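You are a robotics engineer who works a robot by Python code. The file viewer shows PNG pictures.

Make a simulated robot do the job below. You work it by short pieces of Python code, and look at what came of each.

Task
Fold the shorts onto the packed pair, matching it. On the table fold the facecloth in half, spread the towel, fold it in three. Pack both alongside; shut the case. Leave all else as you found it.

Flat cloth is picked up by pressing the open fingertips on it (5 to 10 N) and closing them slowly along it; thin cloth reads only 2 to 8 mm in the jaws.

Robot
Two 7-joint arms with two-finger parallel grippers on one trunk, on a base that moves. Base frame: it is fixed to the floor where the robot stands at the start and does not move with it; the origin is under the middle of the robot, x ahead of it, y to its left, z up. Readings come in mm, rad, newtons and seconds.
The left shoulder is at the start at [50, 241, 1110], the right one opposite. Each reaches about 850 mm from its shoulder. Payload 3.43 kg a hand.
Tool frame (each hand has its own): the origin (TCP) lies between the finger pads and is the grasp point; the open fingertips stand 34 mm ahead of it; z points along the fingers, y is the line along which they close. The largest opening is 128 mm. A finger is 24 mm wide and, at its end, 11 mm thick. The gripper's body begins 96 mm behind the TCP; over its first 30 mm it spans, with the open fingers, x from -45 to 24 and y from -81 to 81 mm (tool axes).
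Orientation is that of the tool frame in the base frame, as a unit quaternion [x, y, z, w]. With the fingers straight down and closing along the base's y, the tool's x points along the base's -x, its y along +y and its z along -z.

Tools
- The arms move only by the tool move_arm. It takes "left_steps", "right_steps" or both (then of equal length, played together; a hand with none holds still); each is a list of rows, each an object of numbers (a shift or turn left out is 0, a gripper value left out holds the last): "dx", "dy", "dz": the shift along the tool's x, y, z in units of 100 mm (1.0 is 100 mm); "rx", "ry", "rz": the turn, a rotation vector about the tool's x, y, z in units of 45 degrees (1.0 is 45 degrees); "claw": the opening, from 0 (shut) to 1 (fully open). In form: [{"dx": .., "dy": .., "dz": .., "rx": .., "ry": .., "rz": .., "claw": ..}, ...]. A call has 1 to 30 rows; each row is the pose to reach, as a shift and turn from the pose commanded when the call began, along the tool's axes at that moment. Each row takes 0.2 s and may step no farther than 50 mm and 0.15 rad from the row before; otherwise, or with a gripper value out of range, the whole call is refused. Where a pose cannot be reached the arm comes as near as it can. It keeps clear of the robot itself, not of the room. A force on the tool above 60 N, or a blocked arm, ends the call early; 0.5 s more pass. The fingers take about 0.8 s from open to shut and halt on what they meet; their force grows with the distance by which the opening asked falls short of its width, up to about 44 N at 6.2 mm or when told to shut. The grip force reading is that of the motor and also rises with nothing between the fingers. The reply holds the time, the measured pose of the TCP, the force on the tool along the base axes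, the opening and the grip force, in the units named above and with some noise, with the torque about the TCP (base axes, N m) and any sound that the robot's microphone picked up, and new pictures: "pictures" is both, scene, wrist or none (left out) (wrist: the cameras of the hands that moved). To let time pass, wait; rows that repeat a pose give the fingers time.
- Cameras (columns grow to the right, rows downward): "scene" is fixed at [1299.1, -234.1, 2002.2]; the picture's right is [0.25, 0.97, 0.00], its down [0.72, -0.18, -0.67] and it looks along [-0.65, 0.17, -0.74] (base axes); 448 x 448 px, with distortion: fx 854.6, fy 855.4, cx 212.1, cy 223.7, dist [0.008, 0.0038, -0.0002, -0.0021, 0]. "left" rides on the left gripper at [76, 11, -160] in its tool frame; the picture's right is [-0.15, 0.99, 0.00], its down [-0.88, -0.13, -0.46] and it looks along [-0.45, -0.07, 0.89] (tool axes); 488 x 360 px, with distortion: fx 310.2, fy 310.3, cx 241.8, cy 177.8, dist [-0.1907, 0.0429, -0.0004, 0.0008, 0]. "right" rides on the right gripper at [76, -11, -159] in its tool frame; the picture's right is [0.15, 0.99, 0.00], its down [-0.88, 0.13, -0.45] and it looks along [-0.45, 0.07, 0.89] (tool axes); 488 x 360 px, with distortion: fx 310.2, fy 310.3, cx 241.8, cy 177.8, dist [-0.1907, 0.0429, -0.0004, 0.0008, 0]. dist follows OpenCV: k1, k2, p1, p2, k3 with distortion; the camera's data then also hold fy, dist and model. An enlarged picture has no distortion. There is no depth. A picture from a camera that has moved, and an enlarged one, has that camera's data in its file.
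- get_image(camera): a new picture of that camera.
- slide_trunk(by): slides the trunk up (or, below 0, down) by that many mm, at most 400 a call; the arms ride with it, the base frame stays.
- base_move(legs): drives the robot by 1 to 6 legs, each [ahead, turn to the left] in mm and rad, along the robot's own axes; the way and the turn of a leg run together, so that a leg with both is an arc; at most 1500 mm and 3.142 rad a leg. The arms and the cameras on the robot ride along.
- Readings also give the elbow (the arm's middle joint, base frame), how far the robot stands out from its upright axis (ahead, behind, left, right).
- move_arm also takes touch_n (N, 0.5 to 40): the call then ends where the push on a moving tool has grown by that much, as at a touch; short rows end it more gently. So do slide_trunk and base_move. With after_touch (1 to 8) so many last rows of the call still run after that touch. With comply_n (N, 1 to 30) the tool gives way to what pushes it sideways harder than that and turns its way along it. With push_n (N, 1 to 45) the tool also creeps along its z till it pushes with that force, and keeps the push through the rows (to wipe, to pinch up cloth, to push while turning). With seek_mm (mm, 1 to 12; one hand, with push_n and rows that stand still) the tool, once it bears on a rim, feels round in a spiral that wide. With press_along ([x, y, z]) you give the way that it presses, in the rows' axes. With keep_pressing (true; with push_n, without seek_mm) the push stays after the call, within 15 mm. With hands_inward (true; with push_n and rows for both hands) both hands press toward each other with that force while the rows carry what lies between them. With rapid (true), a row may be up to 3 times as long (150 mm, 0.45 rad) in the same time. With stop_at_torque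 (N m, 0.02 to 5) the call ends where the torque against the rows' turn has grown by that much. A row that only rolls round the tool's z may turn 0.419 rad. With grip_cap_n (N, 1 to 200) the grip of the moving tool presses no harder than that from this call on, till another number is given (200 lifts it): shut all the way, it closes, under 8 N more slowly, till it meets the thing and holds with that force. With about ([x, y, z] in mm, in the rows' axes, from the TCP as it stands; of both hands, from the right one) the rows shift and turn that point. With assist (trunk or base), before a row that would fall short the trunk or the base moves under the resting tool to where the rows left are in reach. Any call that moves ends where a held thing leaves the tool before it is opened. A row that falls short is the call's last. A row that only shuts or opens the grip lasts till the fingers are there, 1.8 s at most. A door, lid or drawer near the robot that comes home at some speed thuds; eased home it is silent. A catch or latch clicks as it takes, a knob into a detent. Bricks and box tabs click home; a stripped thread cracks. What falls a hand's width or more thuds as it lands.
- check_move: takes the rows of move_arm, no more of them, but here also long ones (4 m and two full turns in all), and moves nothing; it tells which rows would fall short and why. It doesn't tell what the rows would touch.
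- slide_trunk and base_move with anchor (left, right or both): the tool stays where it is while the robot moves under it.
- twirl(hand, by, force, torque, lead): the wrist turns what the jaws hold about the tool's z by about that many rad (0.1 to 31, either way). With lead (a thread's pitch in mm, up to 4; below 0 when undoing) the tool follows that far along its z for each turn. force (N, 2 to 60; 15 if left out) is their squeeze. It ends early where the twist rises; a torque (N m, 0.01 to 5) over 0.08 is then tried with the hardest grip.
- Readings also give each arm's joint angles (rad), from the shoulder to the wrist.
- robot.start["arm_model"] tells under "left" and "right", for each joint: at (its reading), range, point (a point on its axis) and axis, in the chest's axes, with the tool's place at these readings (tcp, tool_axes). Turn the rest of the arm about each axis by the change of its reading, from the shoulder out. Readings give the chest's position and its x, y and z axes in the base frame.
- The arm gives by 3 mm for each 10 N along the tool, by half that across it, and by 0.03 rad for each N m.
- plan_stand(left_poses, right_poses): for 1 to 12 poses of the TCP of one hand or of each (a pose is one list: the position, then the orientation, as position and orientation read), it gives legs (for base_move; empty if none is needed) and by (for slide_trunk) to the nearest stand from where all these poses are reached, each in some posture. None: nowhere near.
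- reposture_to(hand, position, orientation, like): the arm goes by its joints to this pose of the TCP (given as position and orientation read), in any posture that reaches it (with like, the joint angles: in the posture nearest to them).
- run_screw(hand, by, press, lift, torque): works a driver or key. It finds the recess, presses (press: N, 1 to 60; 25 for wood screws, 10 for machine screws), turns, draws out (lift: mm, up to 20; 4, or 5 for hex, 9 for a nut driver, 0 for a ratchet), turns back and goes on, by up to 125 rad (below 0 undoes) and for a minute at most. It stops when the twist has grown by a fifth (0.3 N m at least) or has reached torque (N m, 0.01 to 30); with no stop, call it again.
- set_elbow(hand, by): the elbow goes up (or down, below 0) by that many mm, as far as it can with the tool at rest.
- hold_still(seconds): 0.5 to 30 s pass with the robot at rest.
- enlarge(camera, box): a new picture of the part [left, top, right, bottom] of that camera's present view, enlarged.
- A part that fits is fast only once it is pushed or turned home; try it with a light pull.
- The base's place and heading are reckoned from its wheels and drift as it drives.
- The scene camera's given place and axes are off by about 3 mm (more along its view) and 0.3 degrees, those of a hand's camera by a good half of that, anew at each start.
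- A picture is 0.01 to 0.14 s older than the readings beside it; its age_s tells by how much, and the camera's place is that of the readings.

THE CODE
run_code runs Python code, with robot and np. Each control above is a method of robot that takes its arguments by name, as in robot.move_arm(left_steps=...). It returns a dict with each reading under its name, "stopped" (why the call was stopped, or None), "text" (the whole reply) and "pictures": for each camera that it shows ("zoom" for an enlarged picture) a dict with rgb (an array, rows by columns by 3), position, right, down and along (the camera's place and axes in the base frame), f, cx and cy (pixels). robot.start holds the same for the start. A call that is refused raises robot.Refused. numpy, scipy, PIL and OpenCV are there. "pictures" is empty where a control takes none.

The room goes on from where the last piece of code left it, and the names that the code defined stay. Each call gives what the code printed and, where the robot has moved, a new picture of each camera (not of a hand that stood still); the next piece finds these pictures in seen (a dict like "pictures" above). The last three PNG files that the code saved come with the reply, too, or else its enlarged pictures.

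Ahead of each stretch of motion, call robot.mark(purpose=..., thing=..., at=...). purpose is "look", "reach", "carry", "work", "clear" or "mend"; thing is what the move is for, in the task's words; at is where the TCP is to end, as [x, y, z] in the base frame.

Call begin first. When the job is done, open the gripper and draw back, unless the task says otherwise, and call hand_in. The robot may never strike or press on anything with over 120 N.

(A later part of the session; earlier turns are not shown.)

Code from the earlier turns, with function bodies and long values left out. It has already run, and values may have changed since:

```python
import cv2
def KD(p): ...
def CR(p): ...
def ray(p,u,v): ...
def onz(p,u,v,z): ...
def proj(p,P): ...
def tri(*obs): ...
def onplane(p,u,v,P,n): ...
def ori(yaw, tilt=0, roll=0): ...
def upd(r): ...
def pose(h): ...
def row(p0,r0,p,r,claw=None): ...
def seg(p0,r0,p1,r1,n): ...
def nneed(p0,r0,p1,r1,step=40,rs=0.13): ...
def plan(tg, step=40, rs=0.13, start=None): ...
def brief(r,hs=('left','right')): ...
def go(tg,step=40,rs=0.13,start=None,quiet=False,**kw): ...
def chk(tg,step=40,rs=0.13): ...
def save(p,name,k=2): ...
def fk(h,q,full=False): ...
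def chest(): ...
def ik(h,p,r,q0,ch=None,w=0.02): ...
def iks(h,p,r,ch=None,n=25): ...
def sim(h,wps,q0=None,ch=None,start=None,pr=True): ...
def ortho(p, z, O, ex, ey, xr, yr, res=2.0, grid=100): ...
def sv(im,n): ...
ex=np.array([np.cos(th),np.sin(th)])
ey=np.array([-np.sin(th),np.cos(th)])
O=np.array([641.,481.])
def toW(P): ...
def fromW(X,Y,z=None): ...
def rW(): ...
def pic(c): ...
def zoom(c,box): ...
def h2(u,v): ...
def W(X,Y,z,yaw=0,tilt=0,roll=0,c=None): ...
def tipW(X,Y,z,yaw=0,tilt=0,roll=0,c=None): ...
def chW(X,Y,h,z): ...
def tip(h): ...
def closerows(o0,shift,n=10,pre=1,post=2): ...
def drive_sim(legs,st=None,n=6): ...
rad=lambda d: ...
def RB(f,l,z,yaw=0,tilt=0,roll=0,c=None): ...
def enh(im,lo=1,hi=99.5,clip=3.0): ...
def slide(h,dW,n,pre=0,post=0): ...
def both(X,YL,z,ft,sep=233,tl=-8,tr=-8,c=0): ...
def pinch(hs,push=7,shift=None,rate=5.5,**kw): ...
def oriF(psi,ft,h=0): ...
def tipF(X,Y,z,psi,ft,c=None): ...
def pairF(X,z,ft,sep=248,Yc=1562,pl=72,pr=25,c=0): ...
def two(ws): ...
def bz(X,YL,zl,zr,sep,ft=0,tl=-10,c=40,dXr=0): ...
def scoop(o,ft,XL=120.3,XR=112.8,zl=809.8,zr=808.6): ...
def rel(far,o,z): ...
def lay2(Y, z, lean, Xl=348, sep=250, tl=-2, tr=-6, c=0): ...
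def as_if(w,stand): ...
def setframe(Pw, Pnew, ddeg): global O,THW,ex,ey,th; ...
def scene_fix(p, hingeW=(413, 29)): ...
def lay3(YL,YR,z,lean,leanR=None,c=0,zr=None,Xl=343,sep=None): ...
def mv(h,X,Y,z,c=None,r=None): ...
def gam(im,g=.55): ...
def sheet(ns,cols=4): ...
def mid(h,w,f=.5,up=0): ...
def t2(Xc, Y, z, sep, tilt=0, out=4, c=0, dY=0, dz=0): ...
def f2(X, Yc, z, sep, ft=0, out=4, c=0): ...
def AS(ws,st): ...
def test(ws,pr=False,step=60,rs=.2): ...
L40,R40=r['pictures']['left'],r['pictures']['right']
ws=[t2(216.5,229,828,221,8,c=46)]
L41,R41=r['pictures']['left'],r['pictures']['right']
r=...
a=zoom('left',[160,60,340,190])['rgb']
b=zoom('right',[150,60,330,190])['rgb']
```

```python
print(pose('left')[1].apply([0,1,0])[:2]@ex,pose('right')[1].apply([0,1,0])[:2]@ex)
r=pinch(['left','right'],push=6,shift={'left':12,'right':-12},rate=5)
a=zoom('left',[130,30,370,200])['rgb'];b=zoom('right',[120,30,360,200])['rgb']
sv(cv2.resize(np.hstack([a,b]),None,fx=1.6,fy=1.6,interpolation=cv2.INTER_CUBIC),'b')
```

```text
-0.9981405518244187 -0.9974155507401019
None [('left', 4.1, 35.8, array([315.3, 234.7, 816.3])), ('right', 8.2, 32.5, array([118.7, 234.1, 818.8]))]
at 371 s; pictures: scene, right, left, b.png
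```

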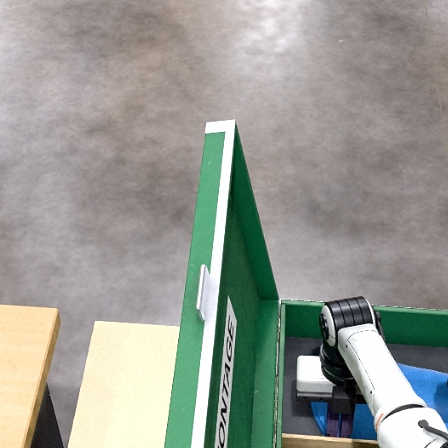

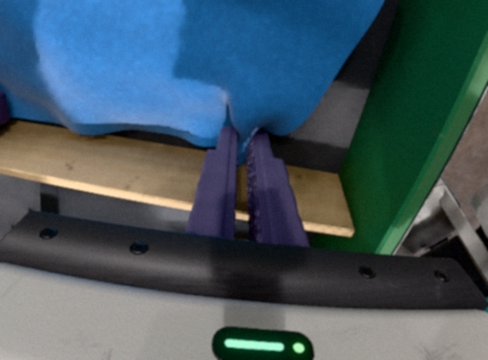

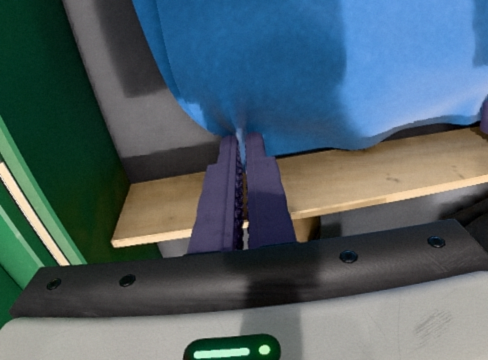

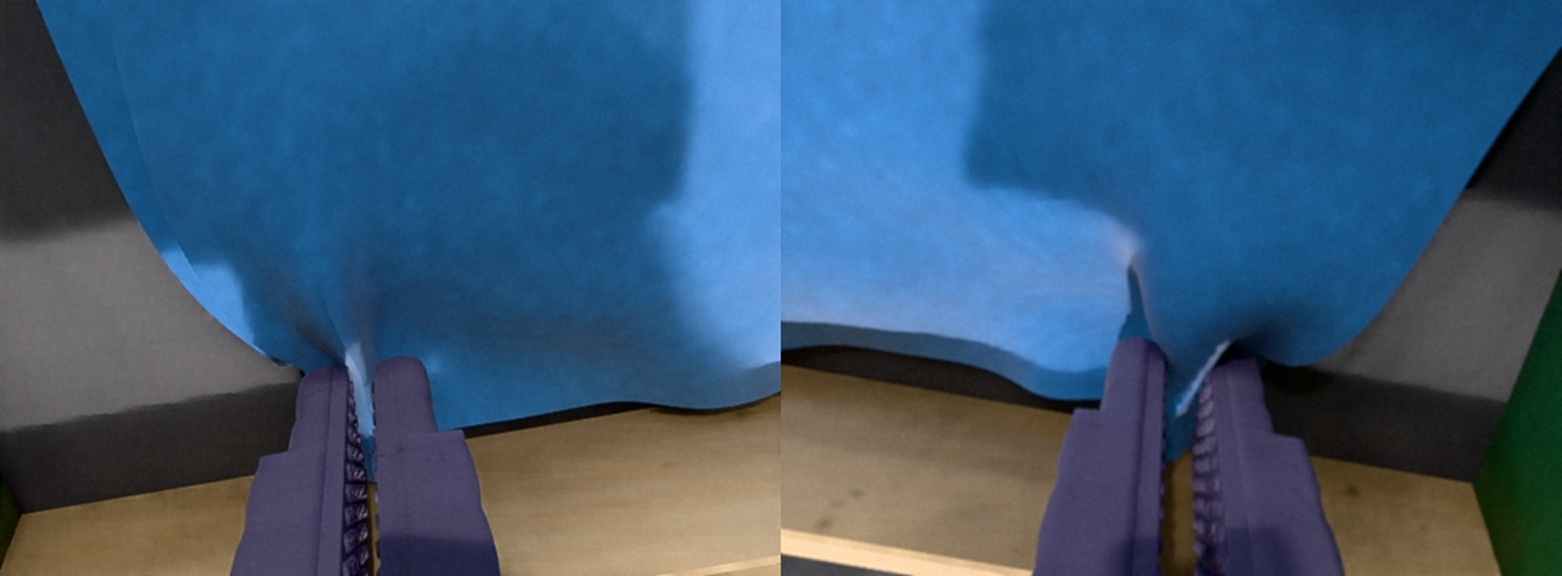

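```python
robot.mark(purpose='mend',thing='towel: lift it out by its top flap',at=list(map(float,t2(217,80,1250,196,-15)[0][0])))
ws=[t2(217,226,850,196,6),t2(217,170,940,196,0)]
r=go(two(ws),step=18,pictures='both');print(tip('left'),tip('right'))
a=zoom('left',[60,0,440,230])['rgb'];b=zoom('right',[50,0,430,230])['rgb']
sv(cv2.resize(np.hstack([a,b]),None,fx=1.6,fy=1.6,interpolation=cv2.INTER_CUBIC),'b')
save(zoom('scene',[280,280,448,448]),'a',2)
```

```text
t 372.6 stopped: None
  left [712.8, 99.9, 970.4] F [0.6, -0.4, -0.7] open 4.1 grip 35.3 q [1.585, 0.63, -1.648, 1.319, -1.466, 1.534, -0.278] elb [1006.0, 100.0, 1224.0]
  right [765.5, 292.4, 971.1] F [-0.5, -2.4, -2.2] open 6.8 grip 27.1 q [1.698, -0.07, -1.744, 1.562, -1.499, 1.351, 2.58] elb [589.0, 544.0, 1258.0]
  left joints allow a turn about the tool's z of [2.618, -3.316]
  right joints allow a turn about the tool's z of [0.349, -5.585]
  trunk travel left (down, up) [-393.0, 8.0]
  robot x, y, heading [989.6, 614.6, -2.458]
  stands out [620.0, 280.0, 470.0, 300.0]
  chest position [991.5, 613.3, 1221.6]
[313.91 170.28 936.51] [119.54 168.95 937.19]
at 373 s; pictures: scene, right, left, b.png, a.png
```

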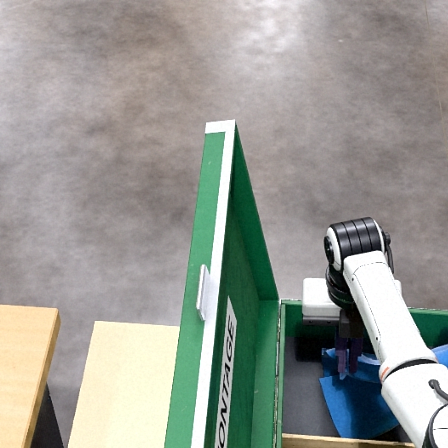

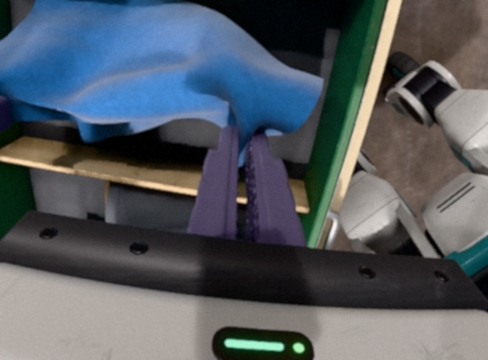

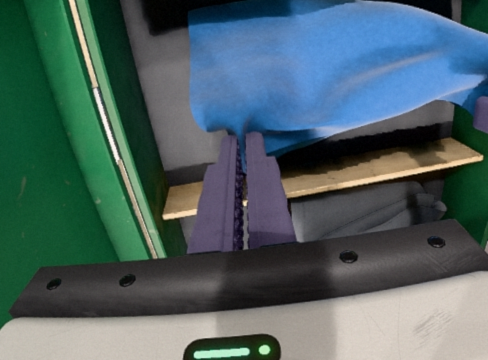

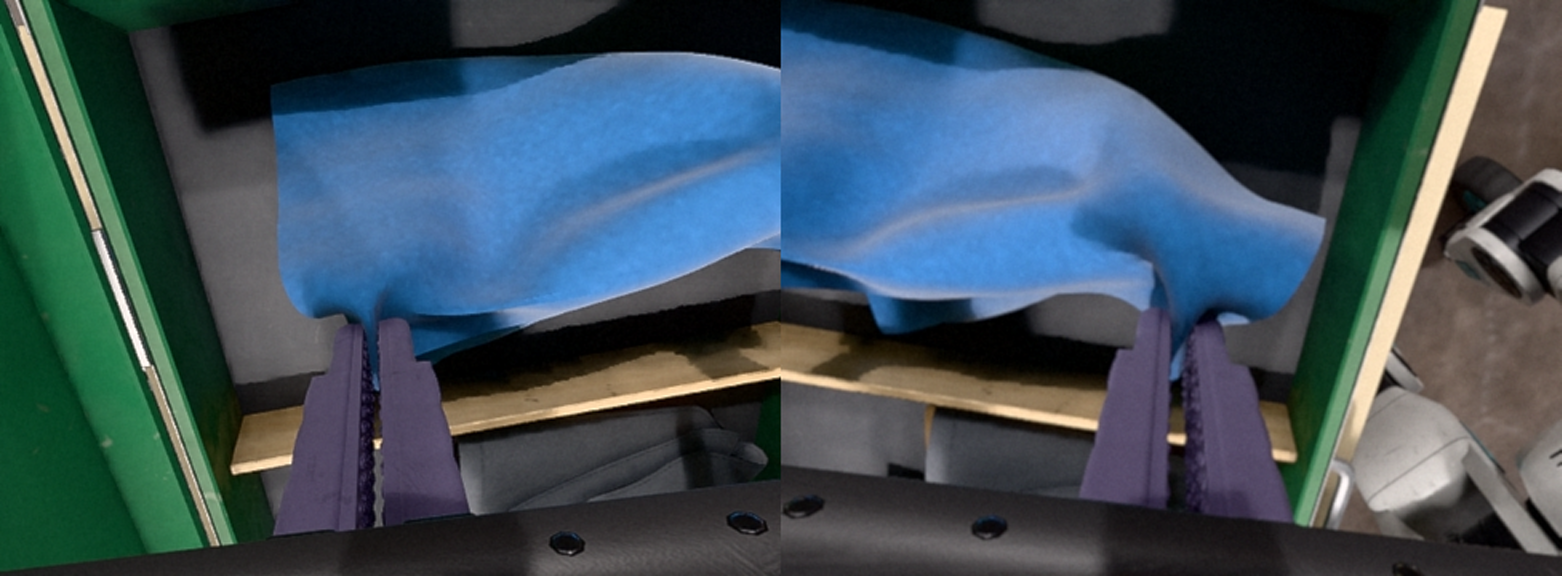

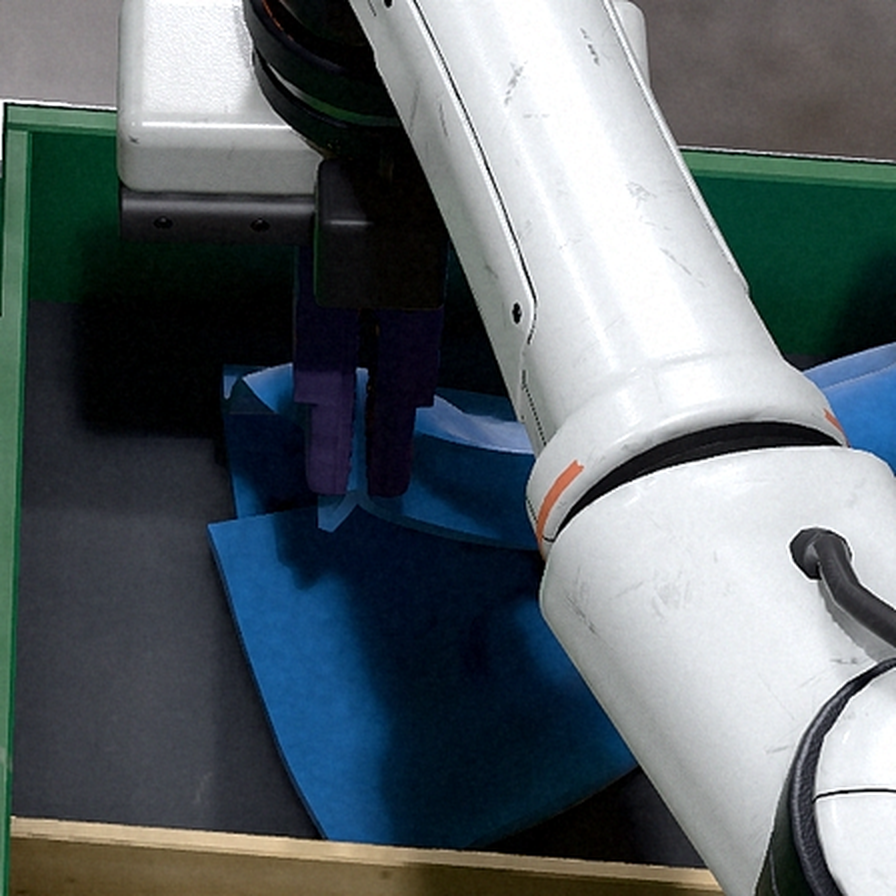

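```python
r=upd(robot.hold_still(seconds=1.0));print(r['left_opening'],r['left_grip_force'],r['right_opening'],r['right_grip_force'])
a=zoom('right',[190,70,340,190])['rgb'];b=zoom('left',[388,20,488,140])['rgb']
sv(cv2.resize(enh(a,clip=2),None,fx=2,fy=2,interpolation=cv2.INTER_CUBIC),'a');sv(cv2.resize(enh(b,clip=2),None,fx=2,fy=2,interpolation=cv2.INTER_CUBIC),'b')
```

```text
4.1 35.0 6.8 27.2
at 374 s; pictures: scene, a.png, b.png
```

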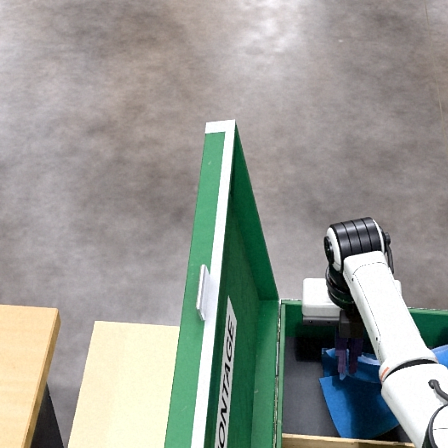

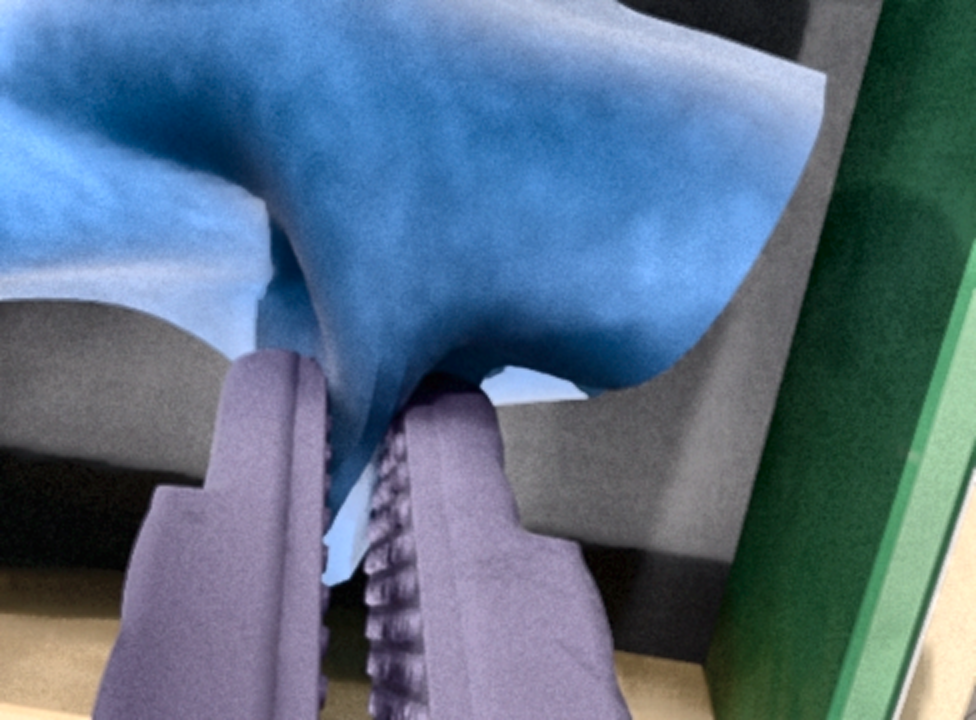

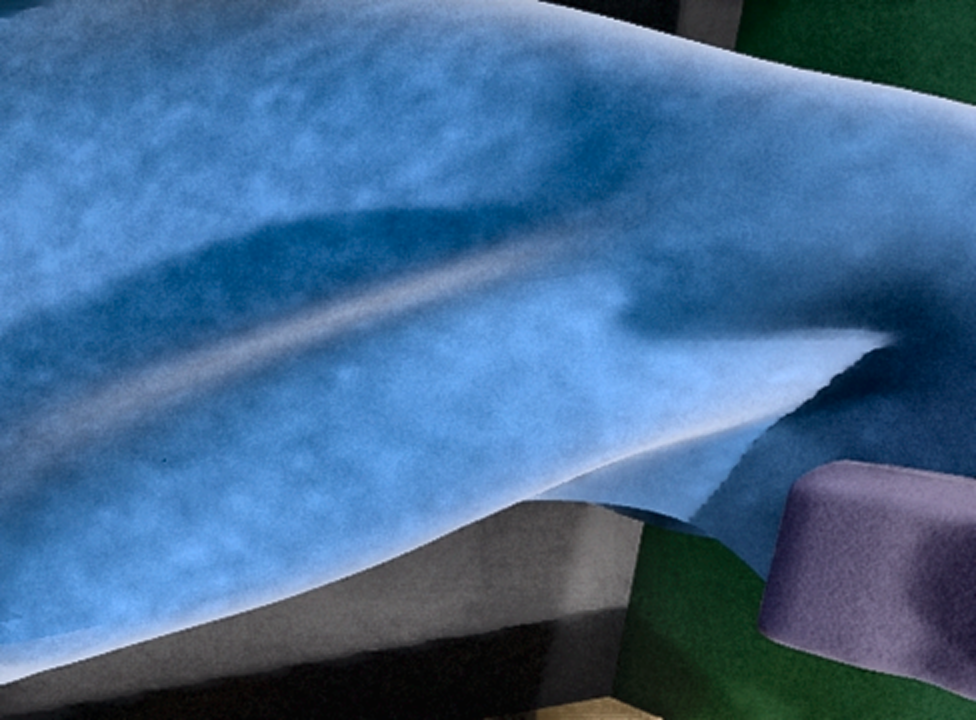

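```python
robot.mark(purpose='mend',thing='towel: pinch the flap alone with the right hand',at=list(map(float,t2(217,212,826,196,8)[1][0])))
ws=[t2(217,178,890,196,3),t2(217,200,845,196,7),t2(217,210,826,196,8)]
tg=two(ws)
wl=ws[-1][0]
for X,z,c in[(114,825,18),(107,825,32),(100,826,46),(100,842,46)]:
    tg['left'].append(wl);tg['right'].append(tipW(X,211,z,90,8,-4,c))
r=go(tg,step=20,pictures='both');print(tip('left'),tip('right'))
R42=r['pictures']['right'];L42=r['pictures']['left']
b=zoom('right',[120,30,360,200])['rgb']
sv(cv2.resize(enh(b,clip=2),None,fx=2,fy=2,interpolation=cv2.INTER_CUBIC),'b')
sv(np.hstack([ortho(L42,820,O,ex,ey,(40,240),(110,270),.3,10),ortho(R42,820,O,ex,ey,(40,240),(110,270),.3,10)]),'a')
```

```text
t 376.9 stopped: None
  left [745.9, 89.1, 860.0] F [0.3, 1.0, 0.9] open 4.1 grip 35.7 q [1.421, 0.59, -1.747, 1.243, -1.583, 1.44, -0.293] elb [997.0, 106.0, 1178.0]
  right [807.5, 301.6, 875.7] F [0.6, -2.1, -1.0] open 45.7 grip 0.0 q [1.494, -0.075, -1.855, 1.585, -1.649, 1.138, 2.634] elb [590.0, 543.0, 1192.0]
  left joints allow a turn about the tool's z of [2.618, -3.316]
  right joints allow a turn about the tool's z of [0.349, -5.585]
  trunk travel left (down, up) [-393.0, 8.0]
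  robot x, y, heading [989.6, 614.6, -2.458]
  stands out [610.0, 280.0, 460.0, 300.0]
  chest position [991.6, 613.3, 1221.6]
[315.82 209.71 826.41] [ 99.3  211.41 842.11]
at 377 s; pictures: scene, right, left, b.png, a.png
```

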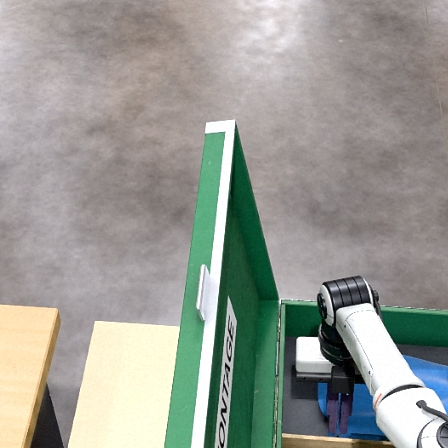

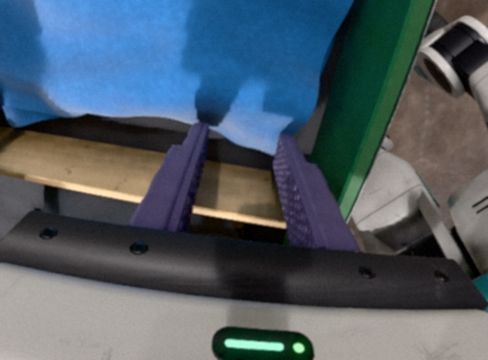

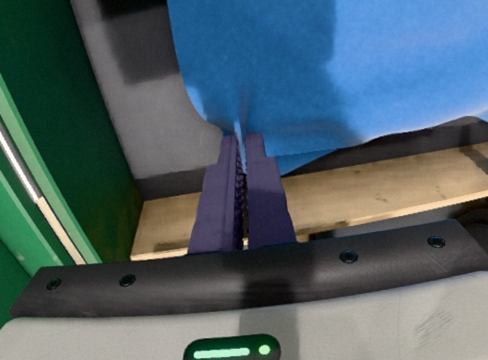

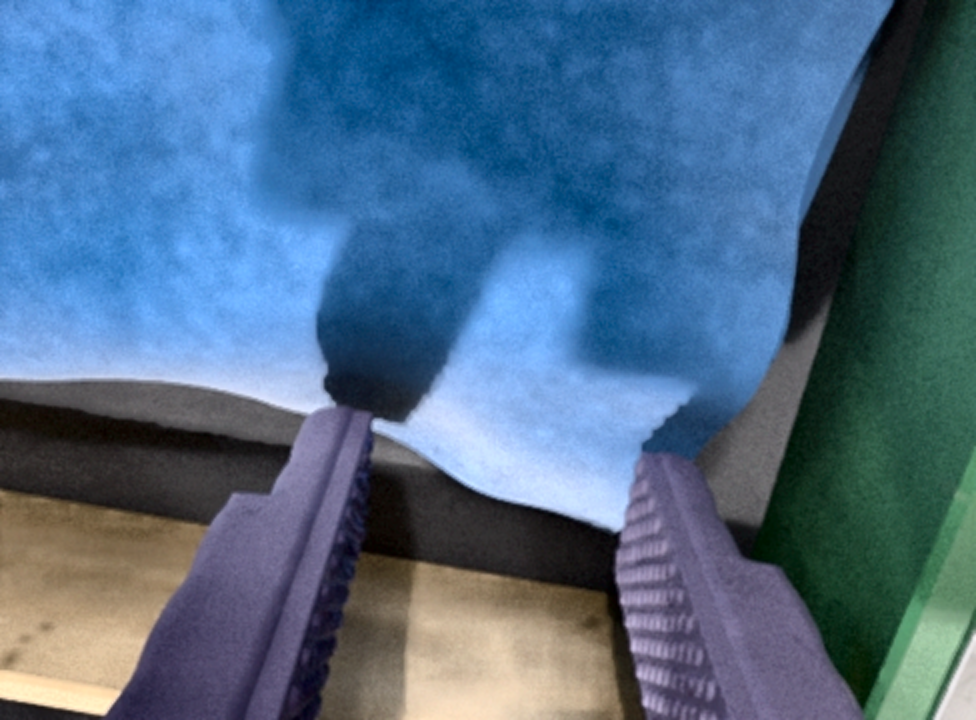

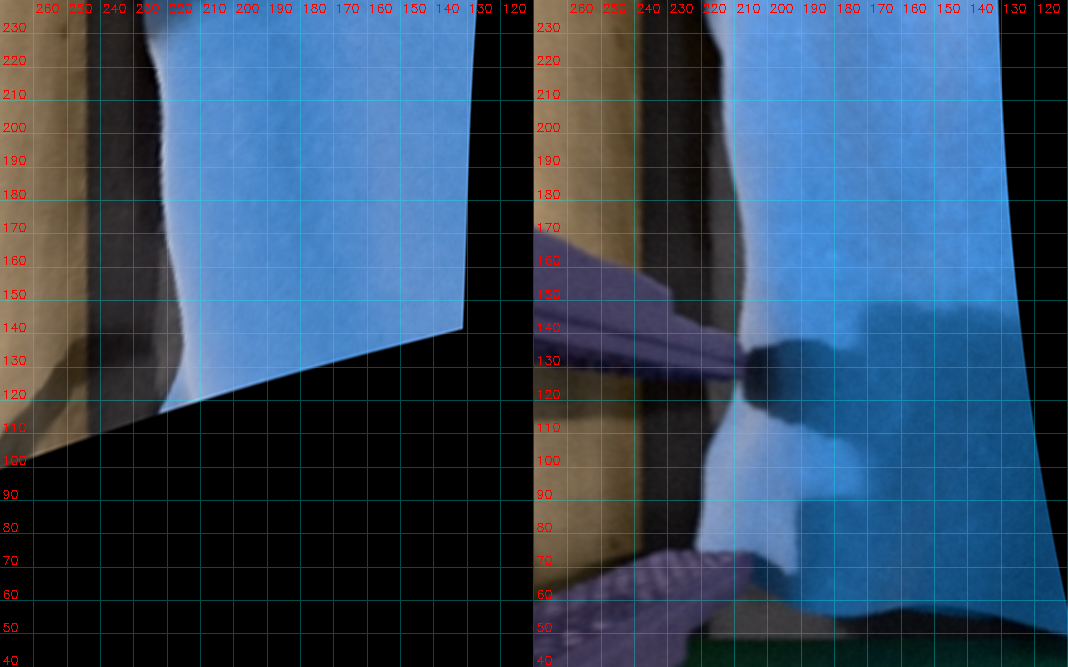

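```python
tg={'right':[tipW(95,223,832,90,4,-1,40),tipW(95,223,819,90,3,0,40)]}
r=go(tg,step=15,quiet=True)
r=upd(robot.move_arm(right_steps=[{}]*6,push_n=7,pictures='wrist'))
print(r['stopped'],tip('right').round(1),r['right_ft_force'])
b=zoom('right',[150,60,330,190])['rgb']
sv(cv2.resize(enh(b,clip=2),None,fx=2,fy=2,interpolation=cv2.INTER_CUBIC),'b')
```

```text
None [ 95.4 222.7 815. ] [-1.3, 0.2, 6.6]
at 379 s; pictures: scene, right, b.png
```

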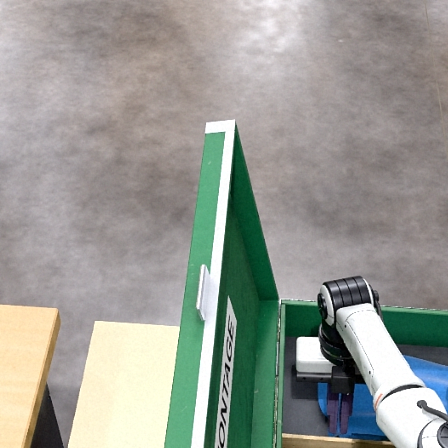

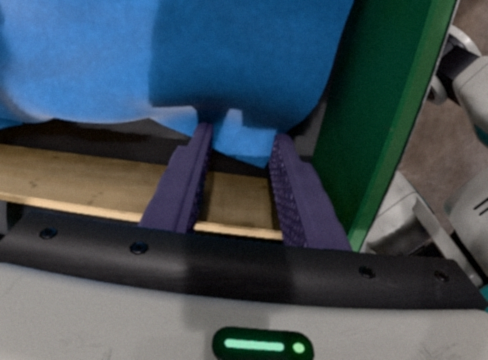

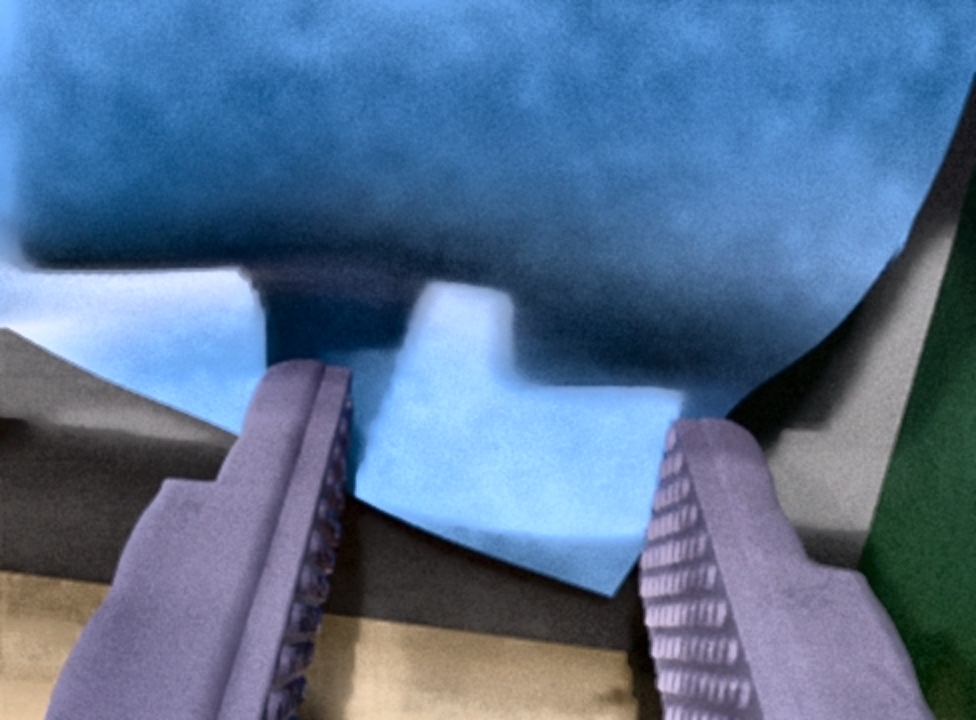

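```python
r=pinch(['right'],push=7,shift={'right':-16},rate=5)
b=zoom('right',[150,60,330,190])['rgb']
sv(cv2.resize(enh(b,clip=2),None,fx=2,fy=2,interpolation=cv2.INTER_CUBIC),'b')
```

```text
None [('right', 6.6, 26.6, array([110.1, 223.8, 815.5]))]
at 381 s; pictures: scene, right, b.png
```

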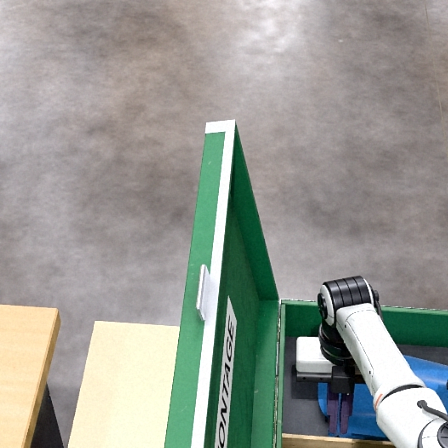

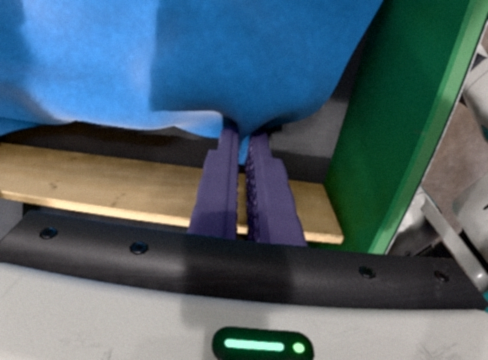

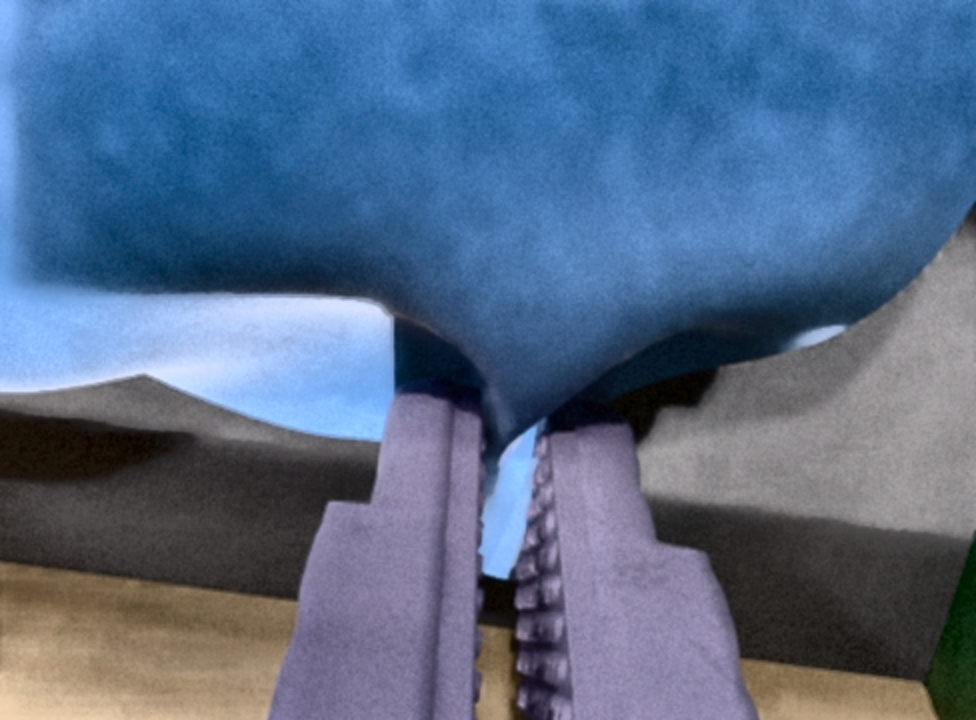

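```python
robot.mark(purpose='mend',thing='towel: lift it out by its top flap',at=list(map(float,t2(213,80,1250,204,-15)[0][0])))
ws=[t2(213,212,850,204,6),t2(213,150,940,204,0)]
r=go(two(ws),step=18,pictures='both');print(tip('left'),tip('right'))
a=zoom('left',[60,0,440,230])['rgb'];b=zoom('right',[50,0,430,230])['rgb']
sv(cv2.resize(np.hstack([a,b]),None,fx=1.6,fy=1.6,interpolation=cv2.INTER_CUBIC),'b')
save(zoom('scene',[280,280,448,448]),'a',2)
```

```text
t 384.3 stopped: None
  left [693.8, 104.6, 973.2] F [-0.5, -0.4, -1.1] open 4.1 grip 35.4 q [1.6, 0.571, -1.658, 1.264, -1.457, 1.529, -0.274] elb [989.0, 106.0, 1226.0]
  right [748.2, 305.4, 969.0] F [1.4, -0.8, -1.5] open 6.5 grip 25.5 q [1.691, 0.0, -1.738, 1.614, -1.51, 1.356, 2.56] elb [574.0, 559.0, 1254.0]
  left joints allow a turn about the tool's z of [2.618, -3.316]
  right joints allow a turn about the tool's z of [0.349, -5.411]
  trunk travel left (down, up) [-393.0, 8.0]
  robot x, y, heading [989.6, 614.6, -2.458]
  stands out [630.0, 280.0, 460.0, 290.0]
  chest position [991.5, 613.3, 1219.4]
[314.89 150.63 939.28] [111.56 148.89 935.08]
at 385 s; pictures: scene, right, left, b.png, a.png
```

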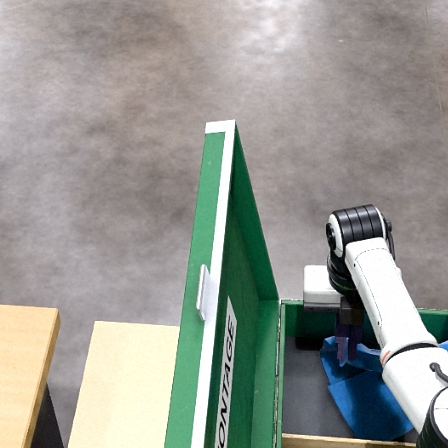

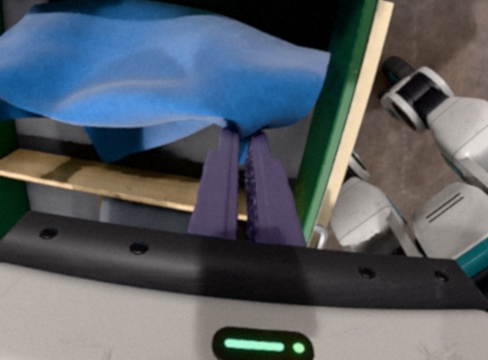

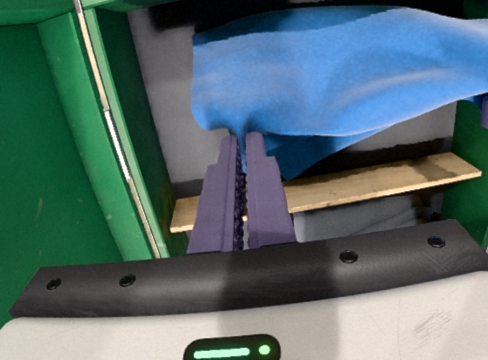

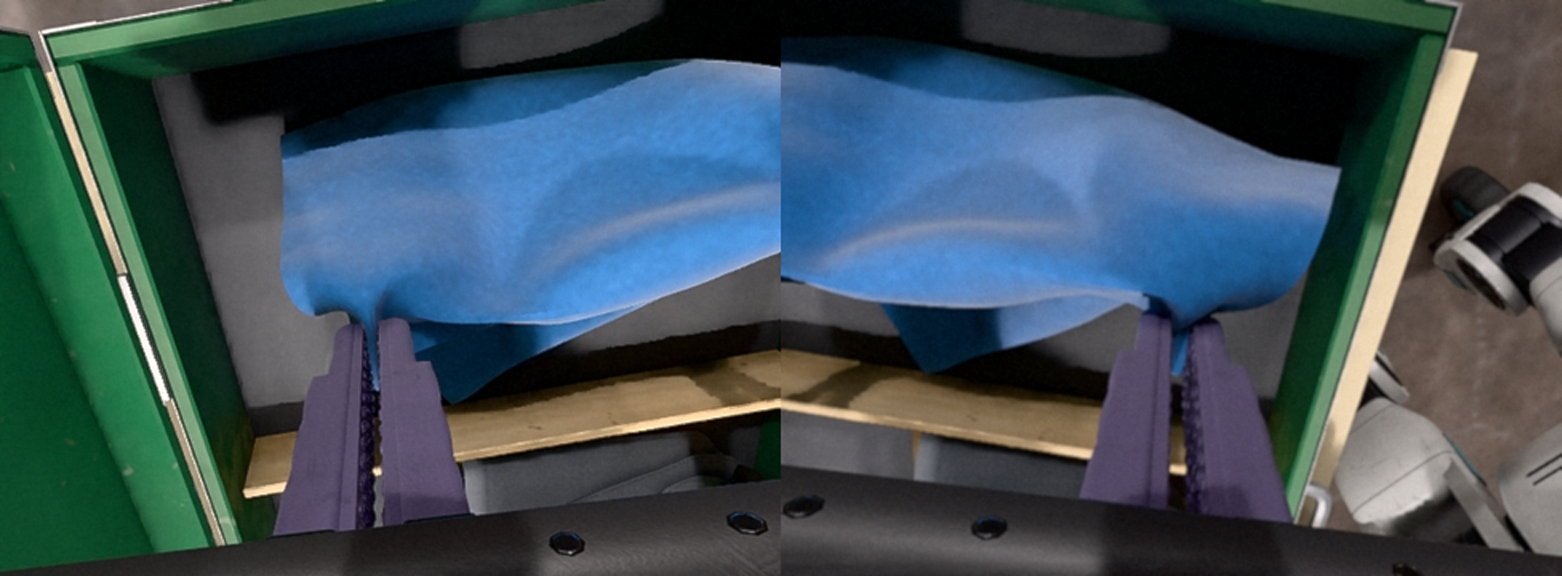

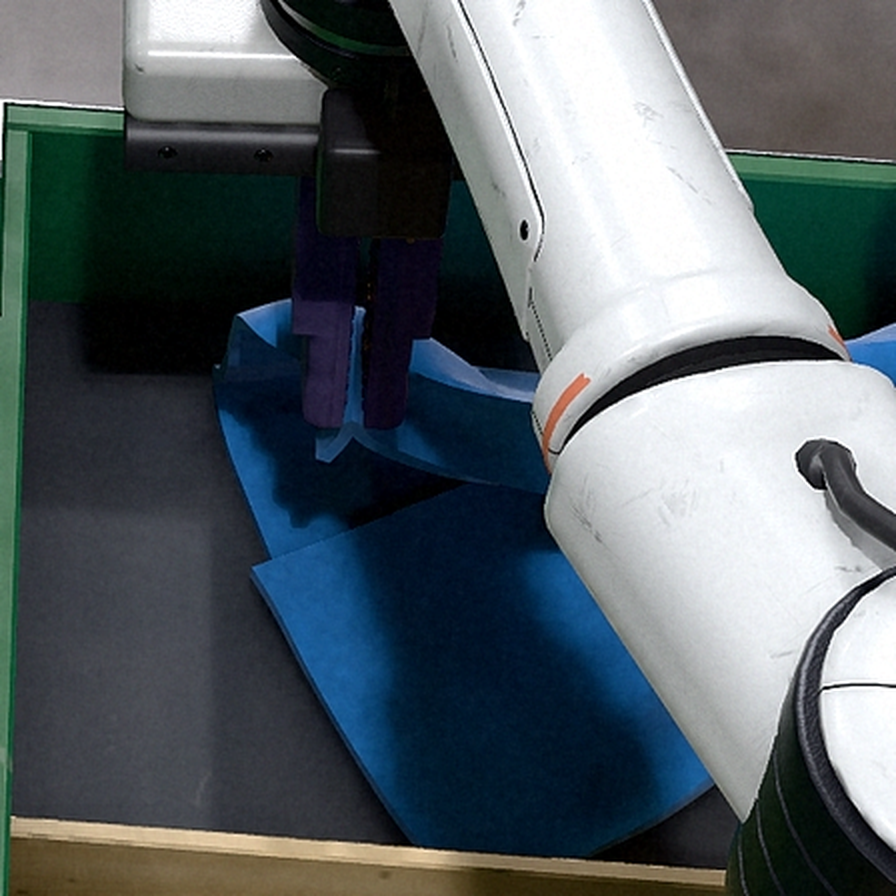

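```python
robot.mark(purpose='mend',thing='towel: shift the right grip off the inner fold',at=list(map(float,tipW(111,212,816,90,0,0)[0])))
tg={'left':[tipW(315,165,890,90,2,4,0),tipW(314,190,858,90,4,4,0),tipW(314,200,845,90,4,4,0)],'right':[tipW(111,160,885,90,0,-2,0),tipW(111,188,840,90,0,0,0),tipW(111,200,818,90,0,0,0)]}
r=go(tg,step=18,quiet=True);print(tip('right'),r['right_ft_force'],r['right_opening'])
a=zoom('right',[170,70,320,190])['rgb']
tg={'right':[tipW(111,200,817.5,90,0,0,14),tipW(111,200,817.5,90,0,0,14),tipW(111,206,817.5,90,0,0,14),tipW(111,212,817.5,90,0,0,14)]}
r=go(tg,step=18,quiet=True);print(tip('right'),r['right_ft_force'],r['right_opening'])
b=zoom('right',[170,70,320,190])['rgb']
sv(cv2.resize(np.hstack([enh(a,clip=2),enh(b,clip=2)]),None,fx=1.8,fy=1.8,interpolation=cv2.INTER_CUBIC),'b')
```

```text
[111.33 199.92 818.8 ] [0.6, -1.0, 0.7] 6.5
[111.26 211.85 817.6 ] [-0.1, -1.4, 0.0] 13.6
at 388 s; pictures: scene, right, left, b.png
```

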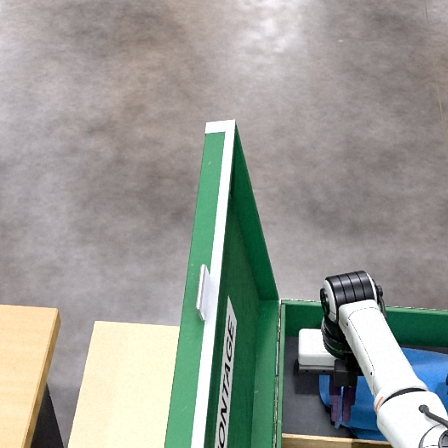

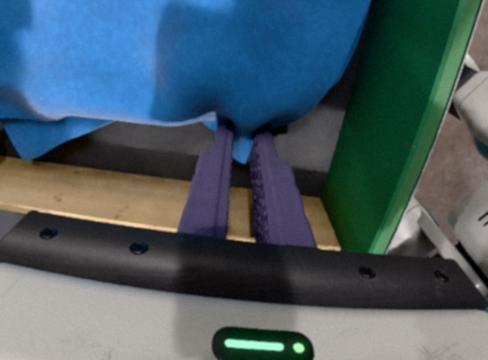

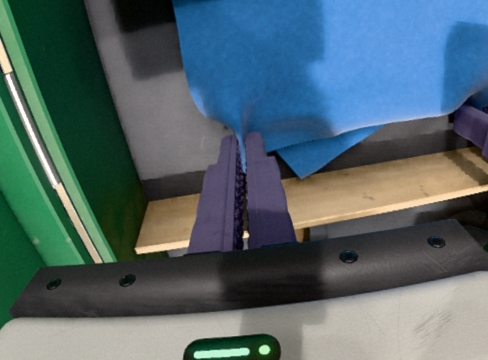

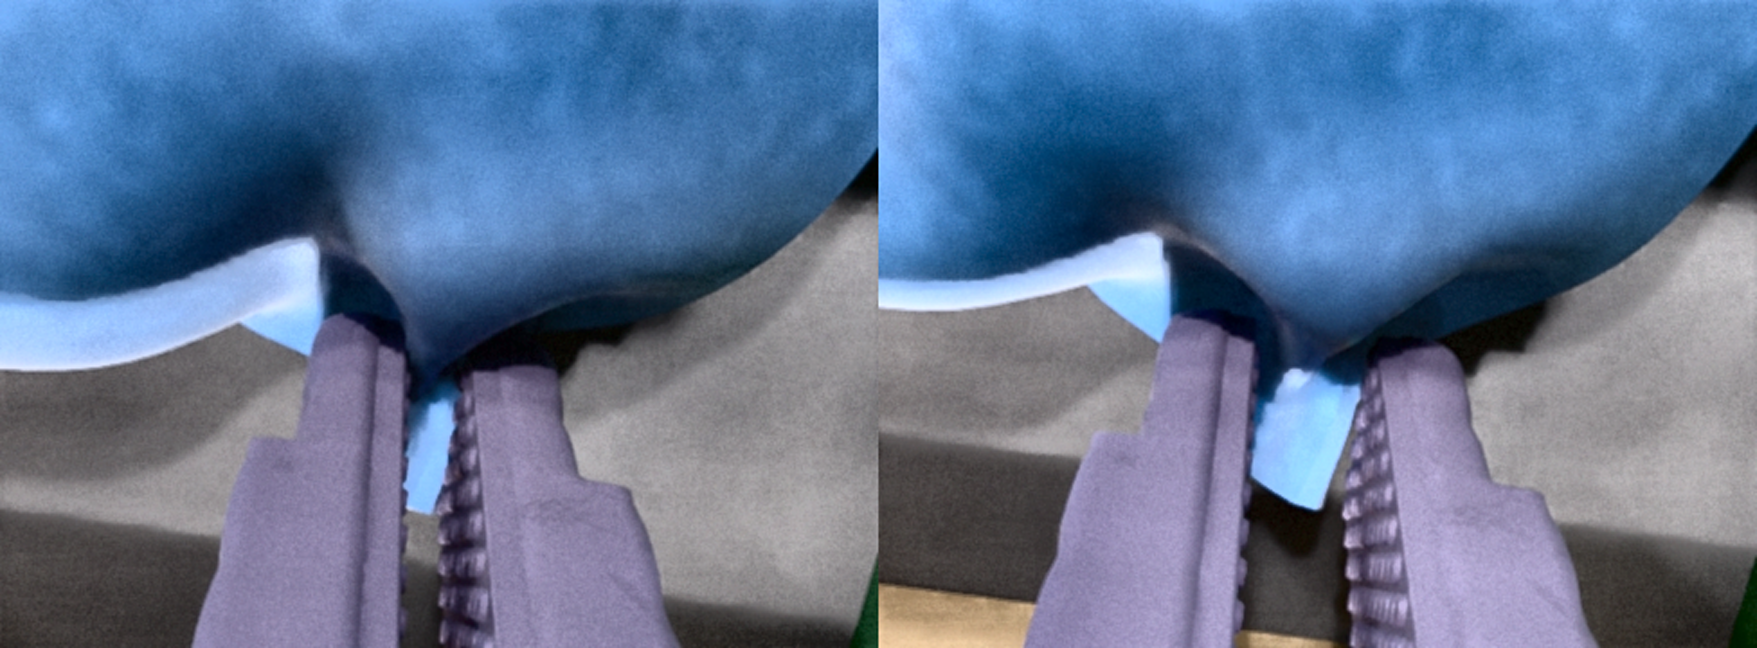

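```python
tg={'right':[tipW(105,212,820,90,0,0,26),tipW(98,213,824,90,0,0,40),tipW(98,222,836,90,0,0,40)]}
r=go(tg,step=18,quiet=True,pictures='wrist');print(tip('right'),r['right_ft_force'],r['right_opening'])
R42=r['pictures']['right'];L42=pic('left')
b=zoom('right',[120,30,360,200])['rgb']
sv(cv2.resize(enh(b,clip=2),None,fx=2,fy=2,interpolation=cv2.INTER_CUBIC),'b')
sv(np.hstack([ortho(L42,814,O,ex,ey,(40,240),(110,270),.3,10),ortho(R42,814,O,ex,ey,(40,240),(110,270),.3,10)]),'a')
```

```text
[ 97.52 221.97 836.3 ] [0.6, -1.1, -1.0] 39.6
at 389 s; pictures: scene, right, b.png, a.png
```

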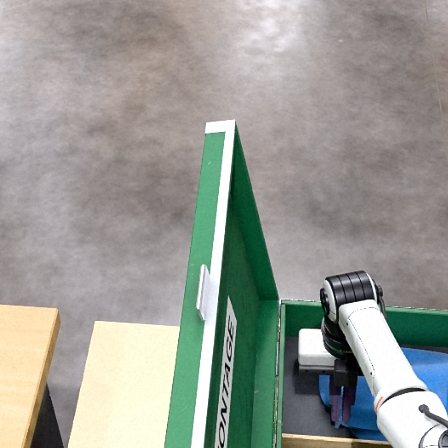

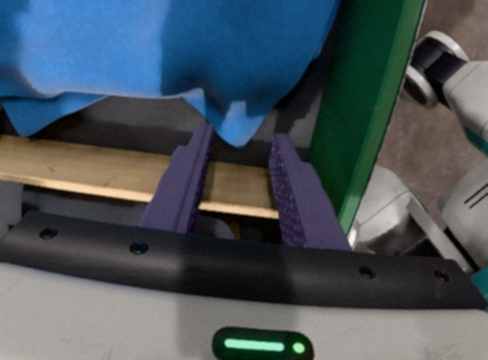

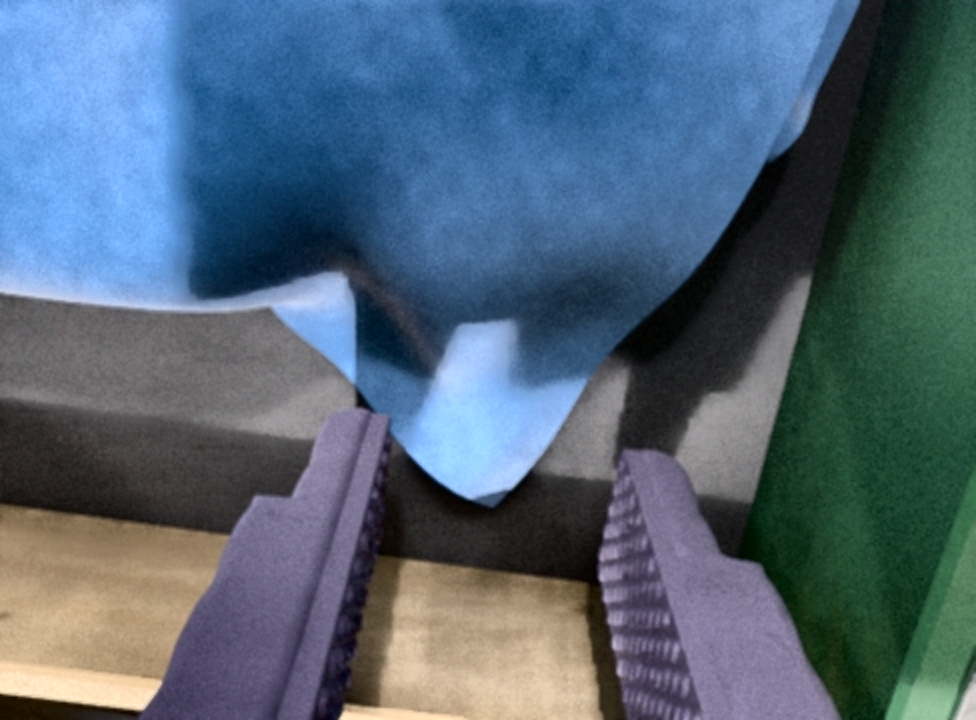

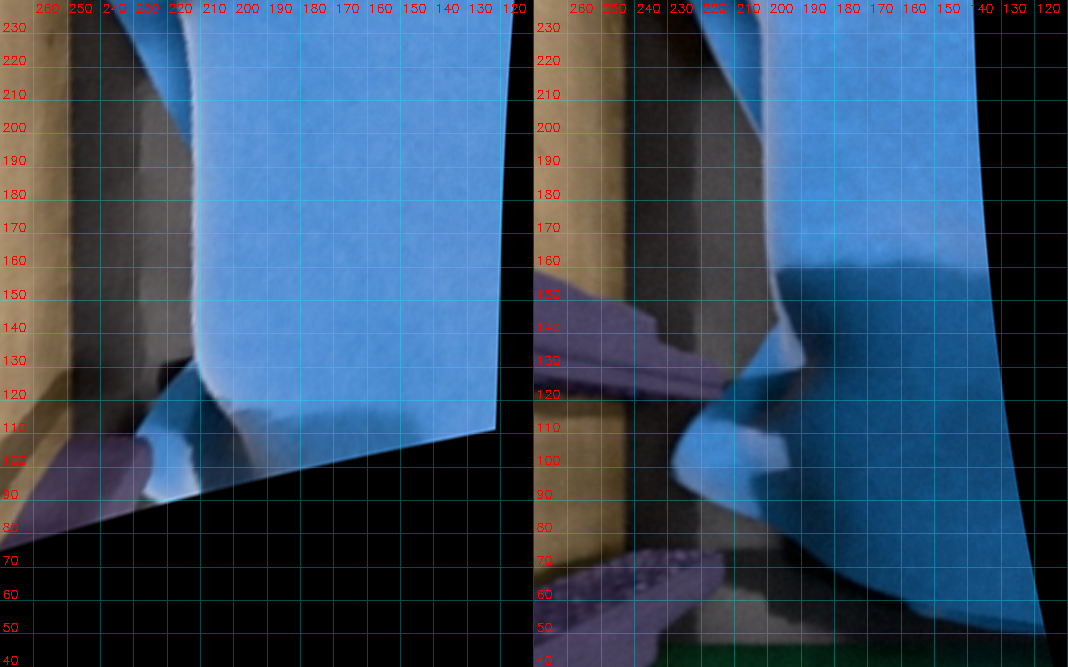

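```python
tg={'right':[tipW(104,227,826,90,0,0,40),tipW(104,227,813,90,0,0,40)]}
r=go(tg,step=15,quiet=True)
r=upd(robot.move_arm(right_steps=[{}]*5,push_n=6))
print(r['stopped'],tip('right').round(1),r['right_ft_force'])
a=zoom('right',[170,70,320,190])['rgb']
r=pinch(['right'],push=6,shift={'right':-4},rate=5)
b=zoom('right',[170,70,320,190])['rgb']
sv(cv2.resize(np.hstack([enh(a,clip=2),enh(b,clip=2)]),None,fx=1.8,fy=1.8,interpolation=cv2.INTER_CUBIC),'b')
```

```text
None [104.5 227.2 811. ] [2.3, 1.0, 6.0]
None [('right', 4.2, 34.1, array([108.2, 227.3, 811. ]))]
at 395 s; pictures: scene, right, b.png
```

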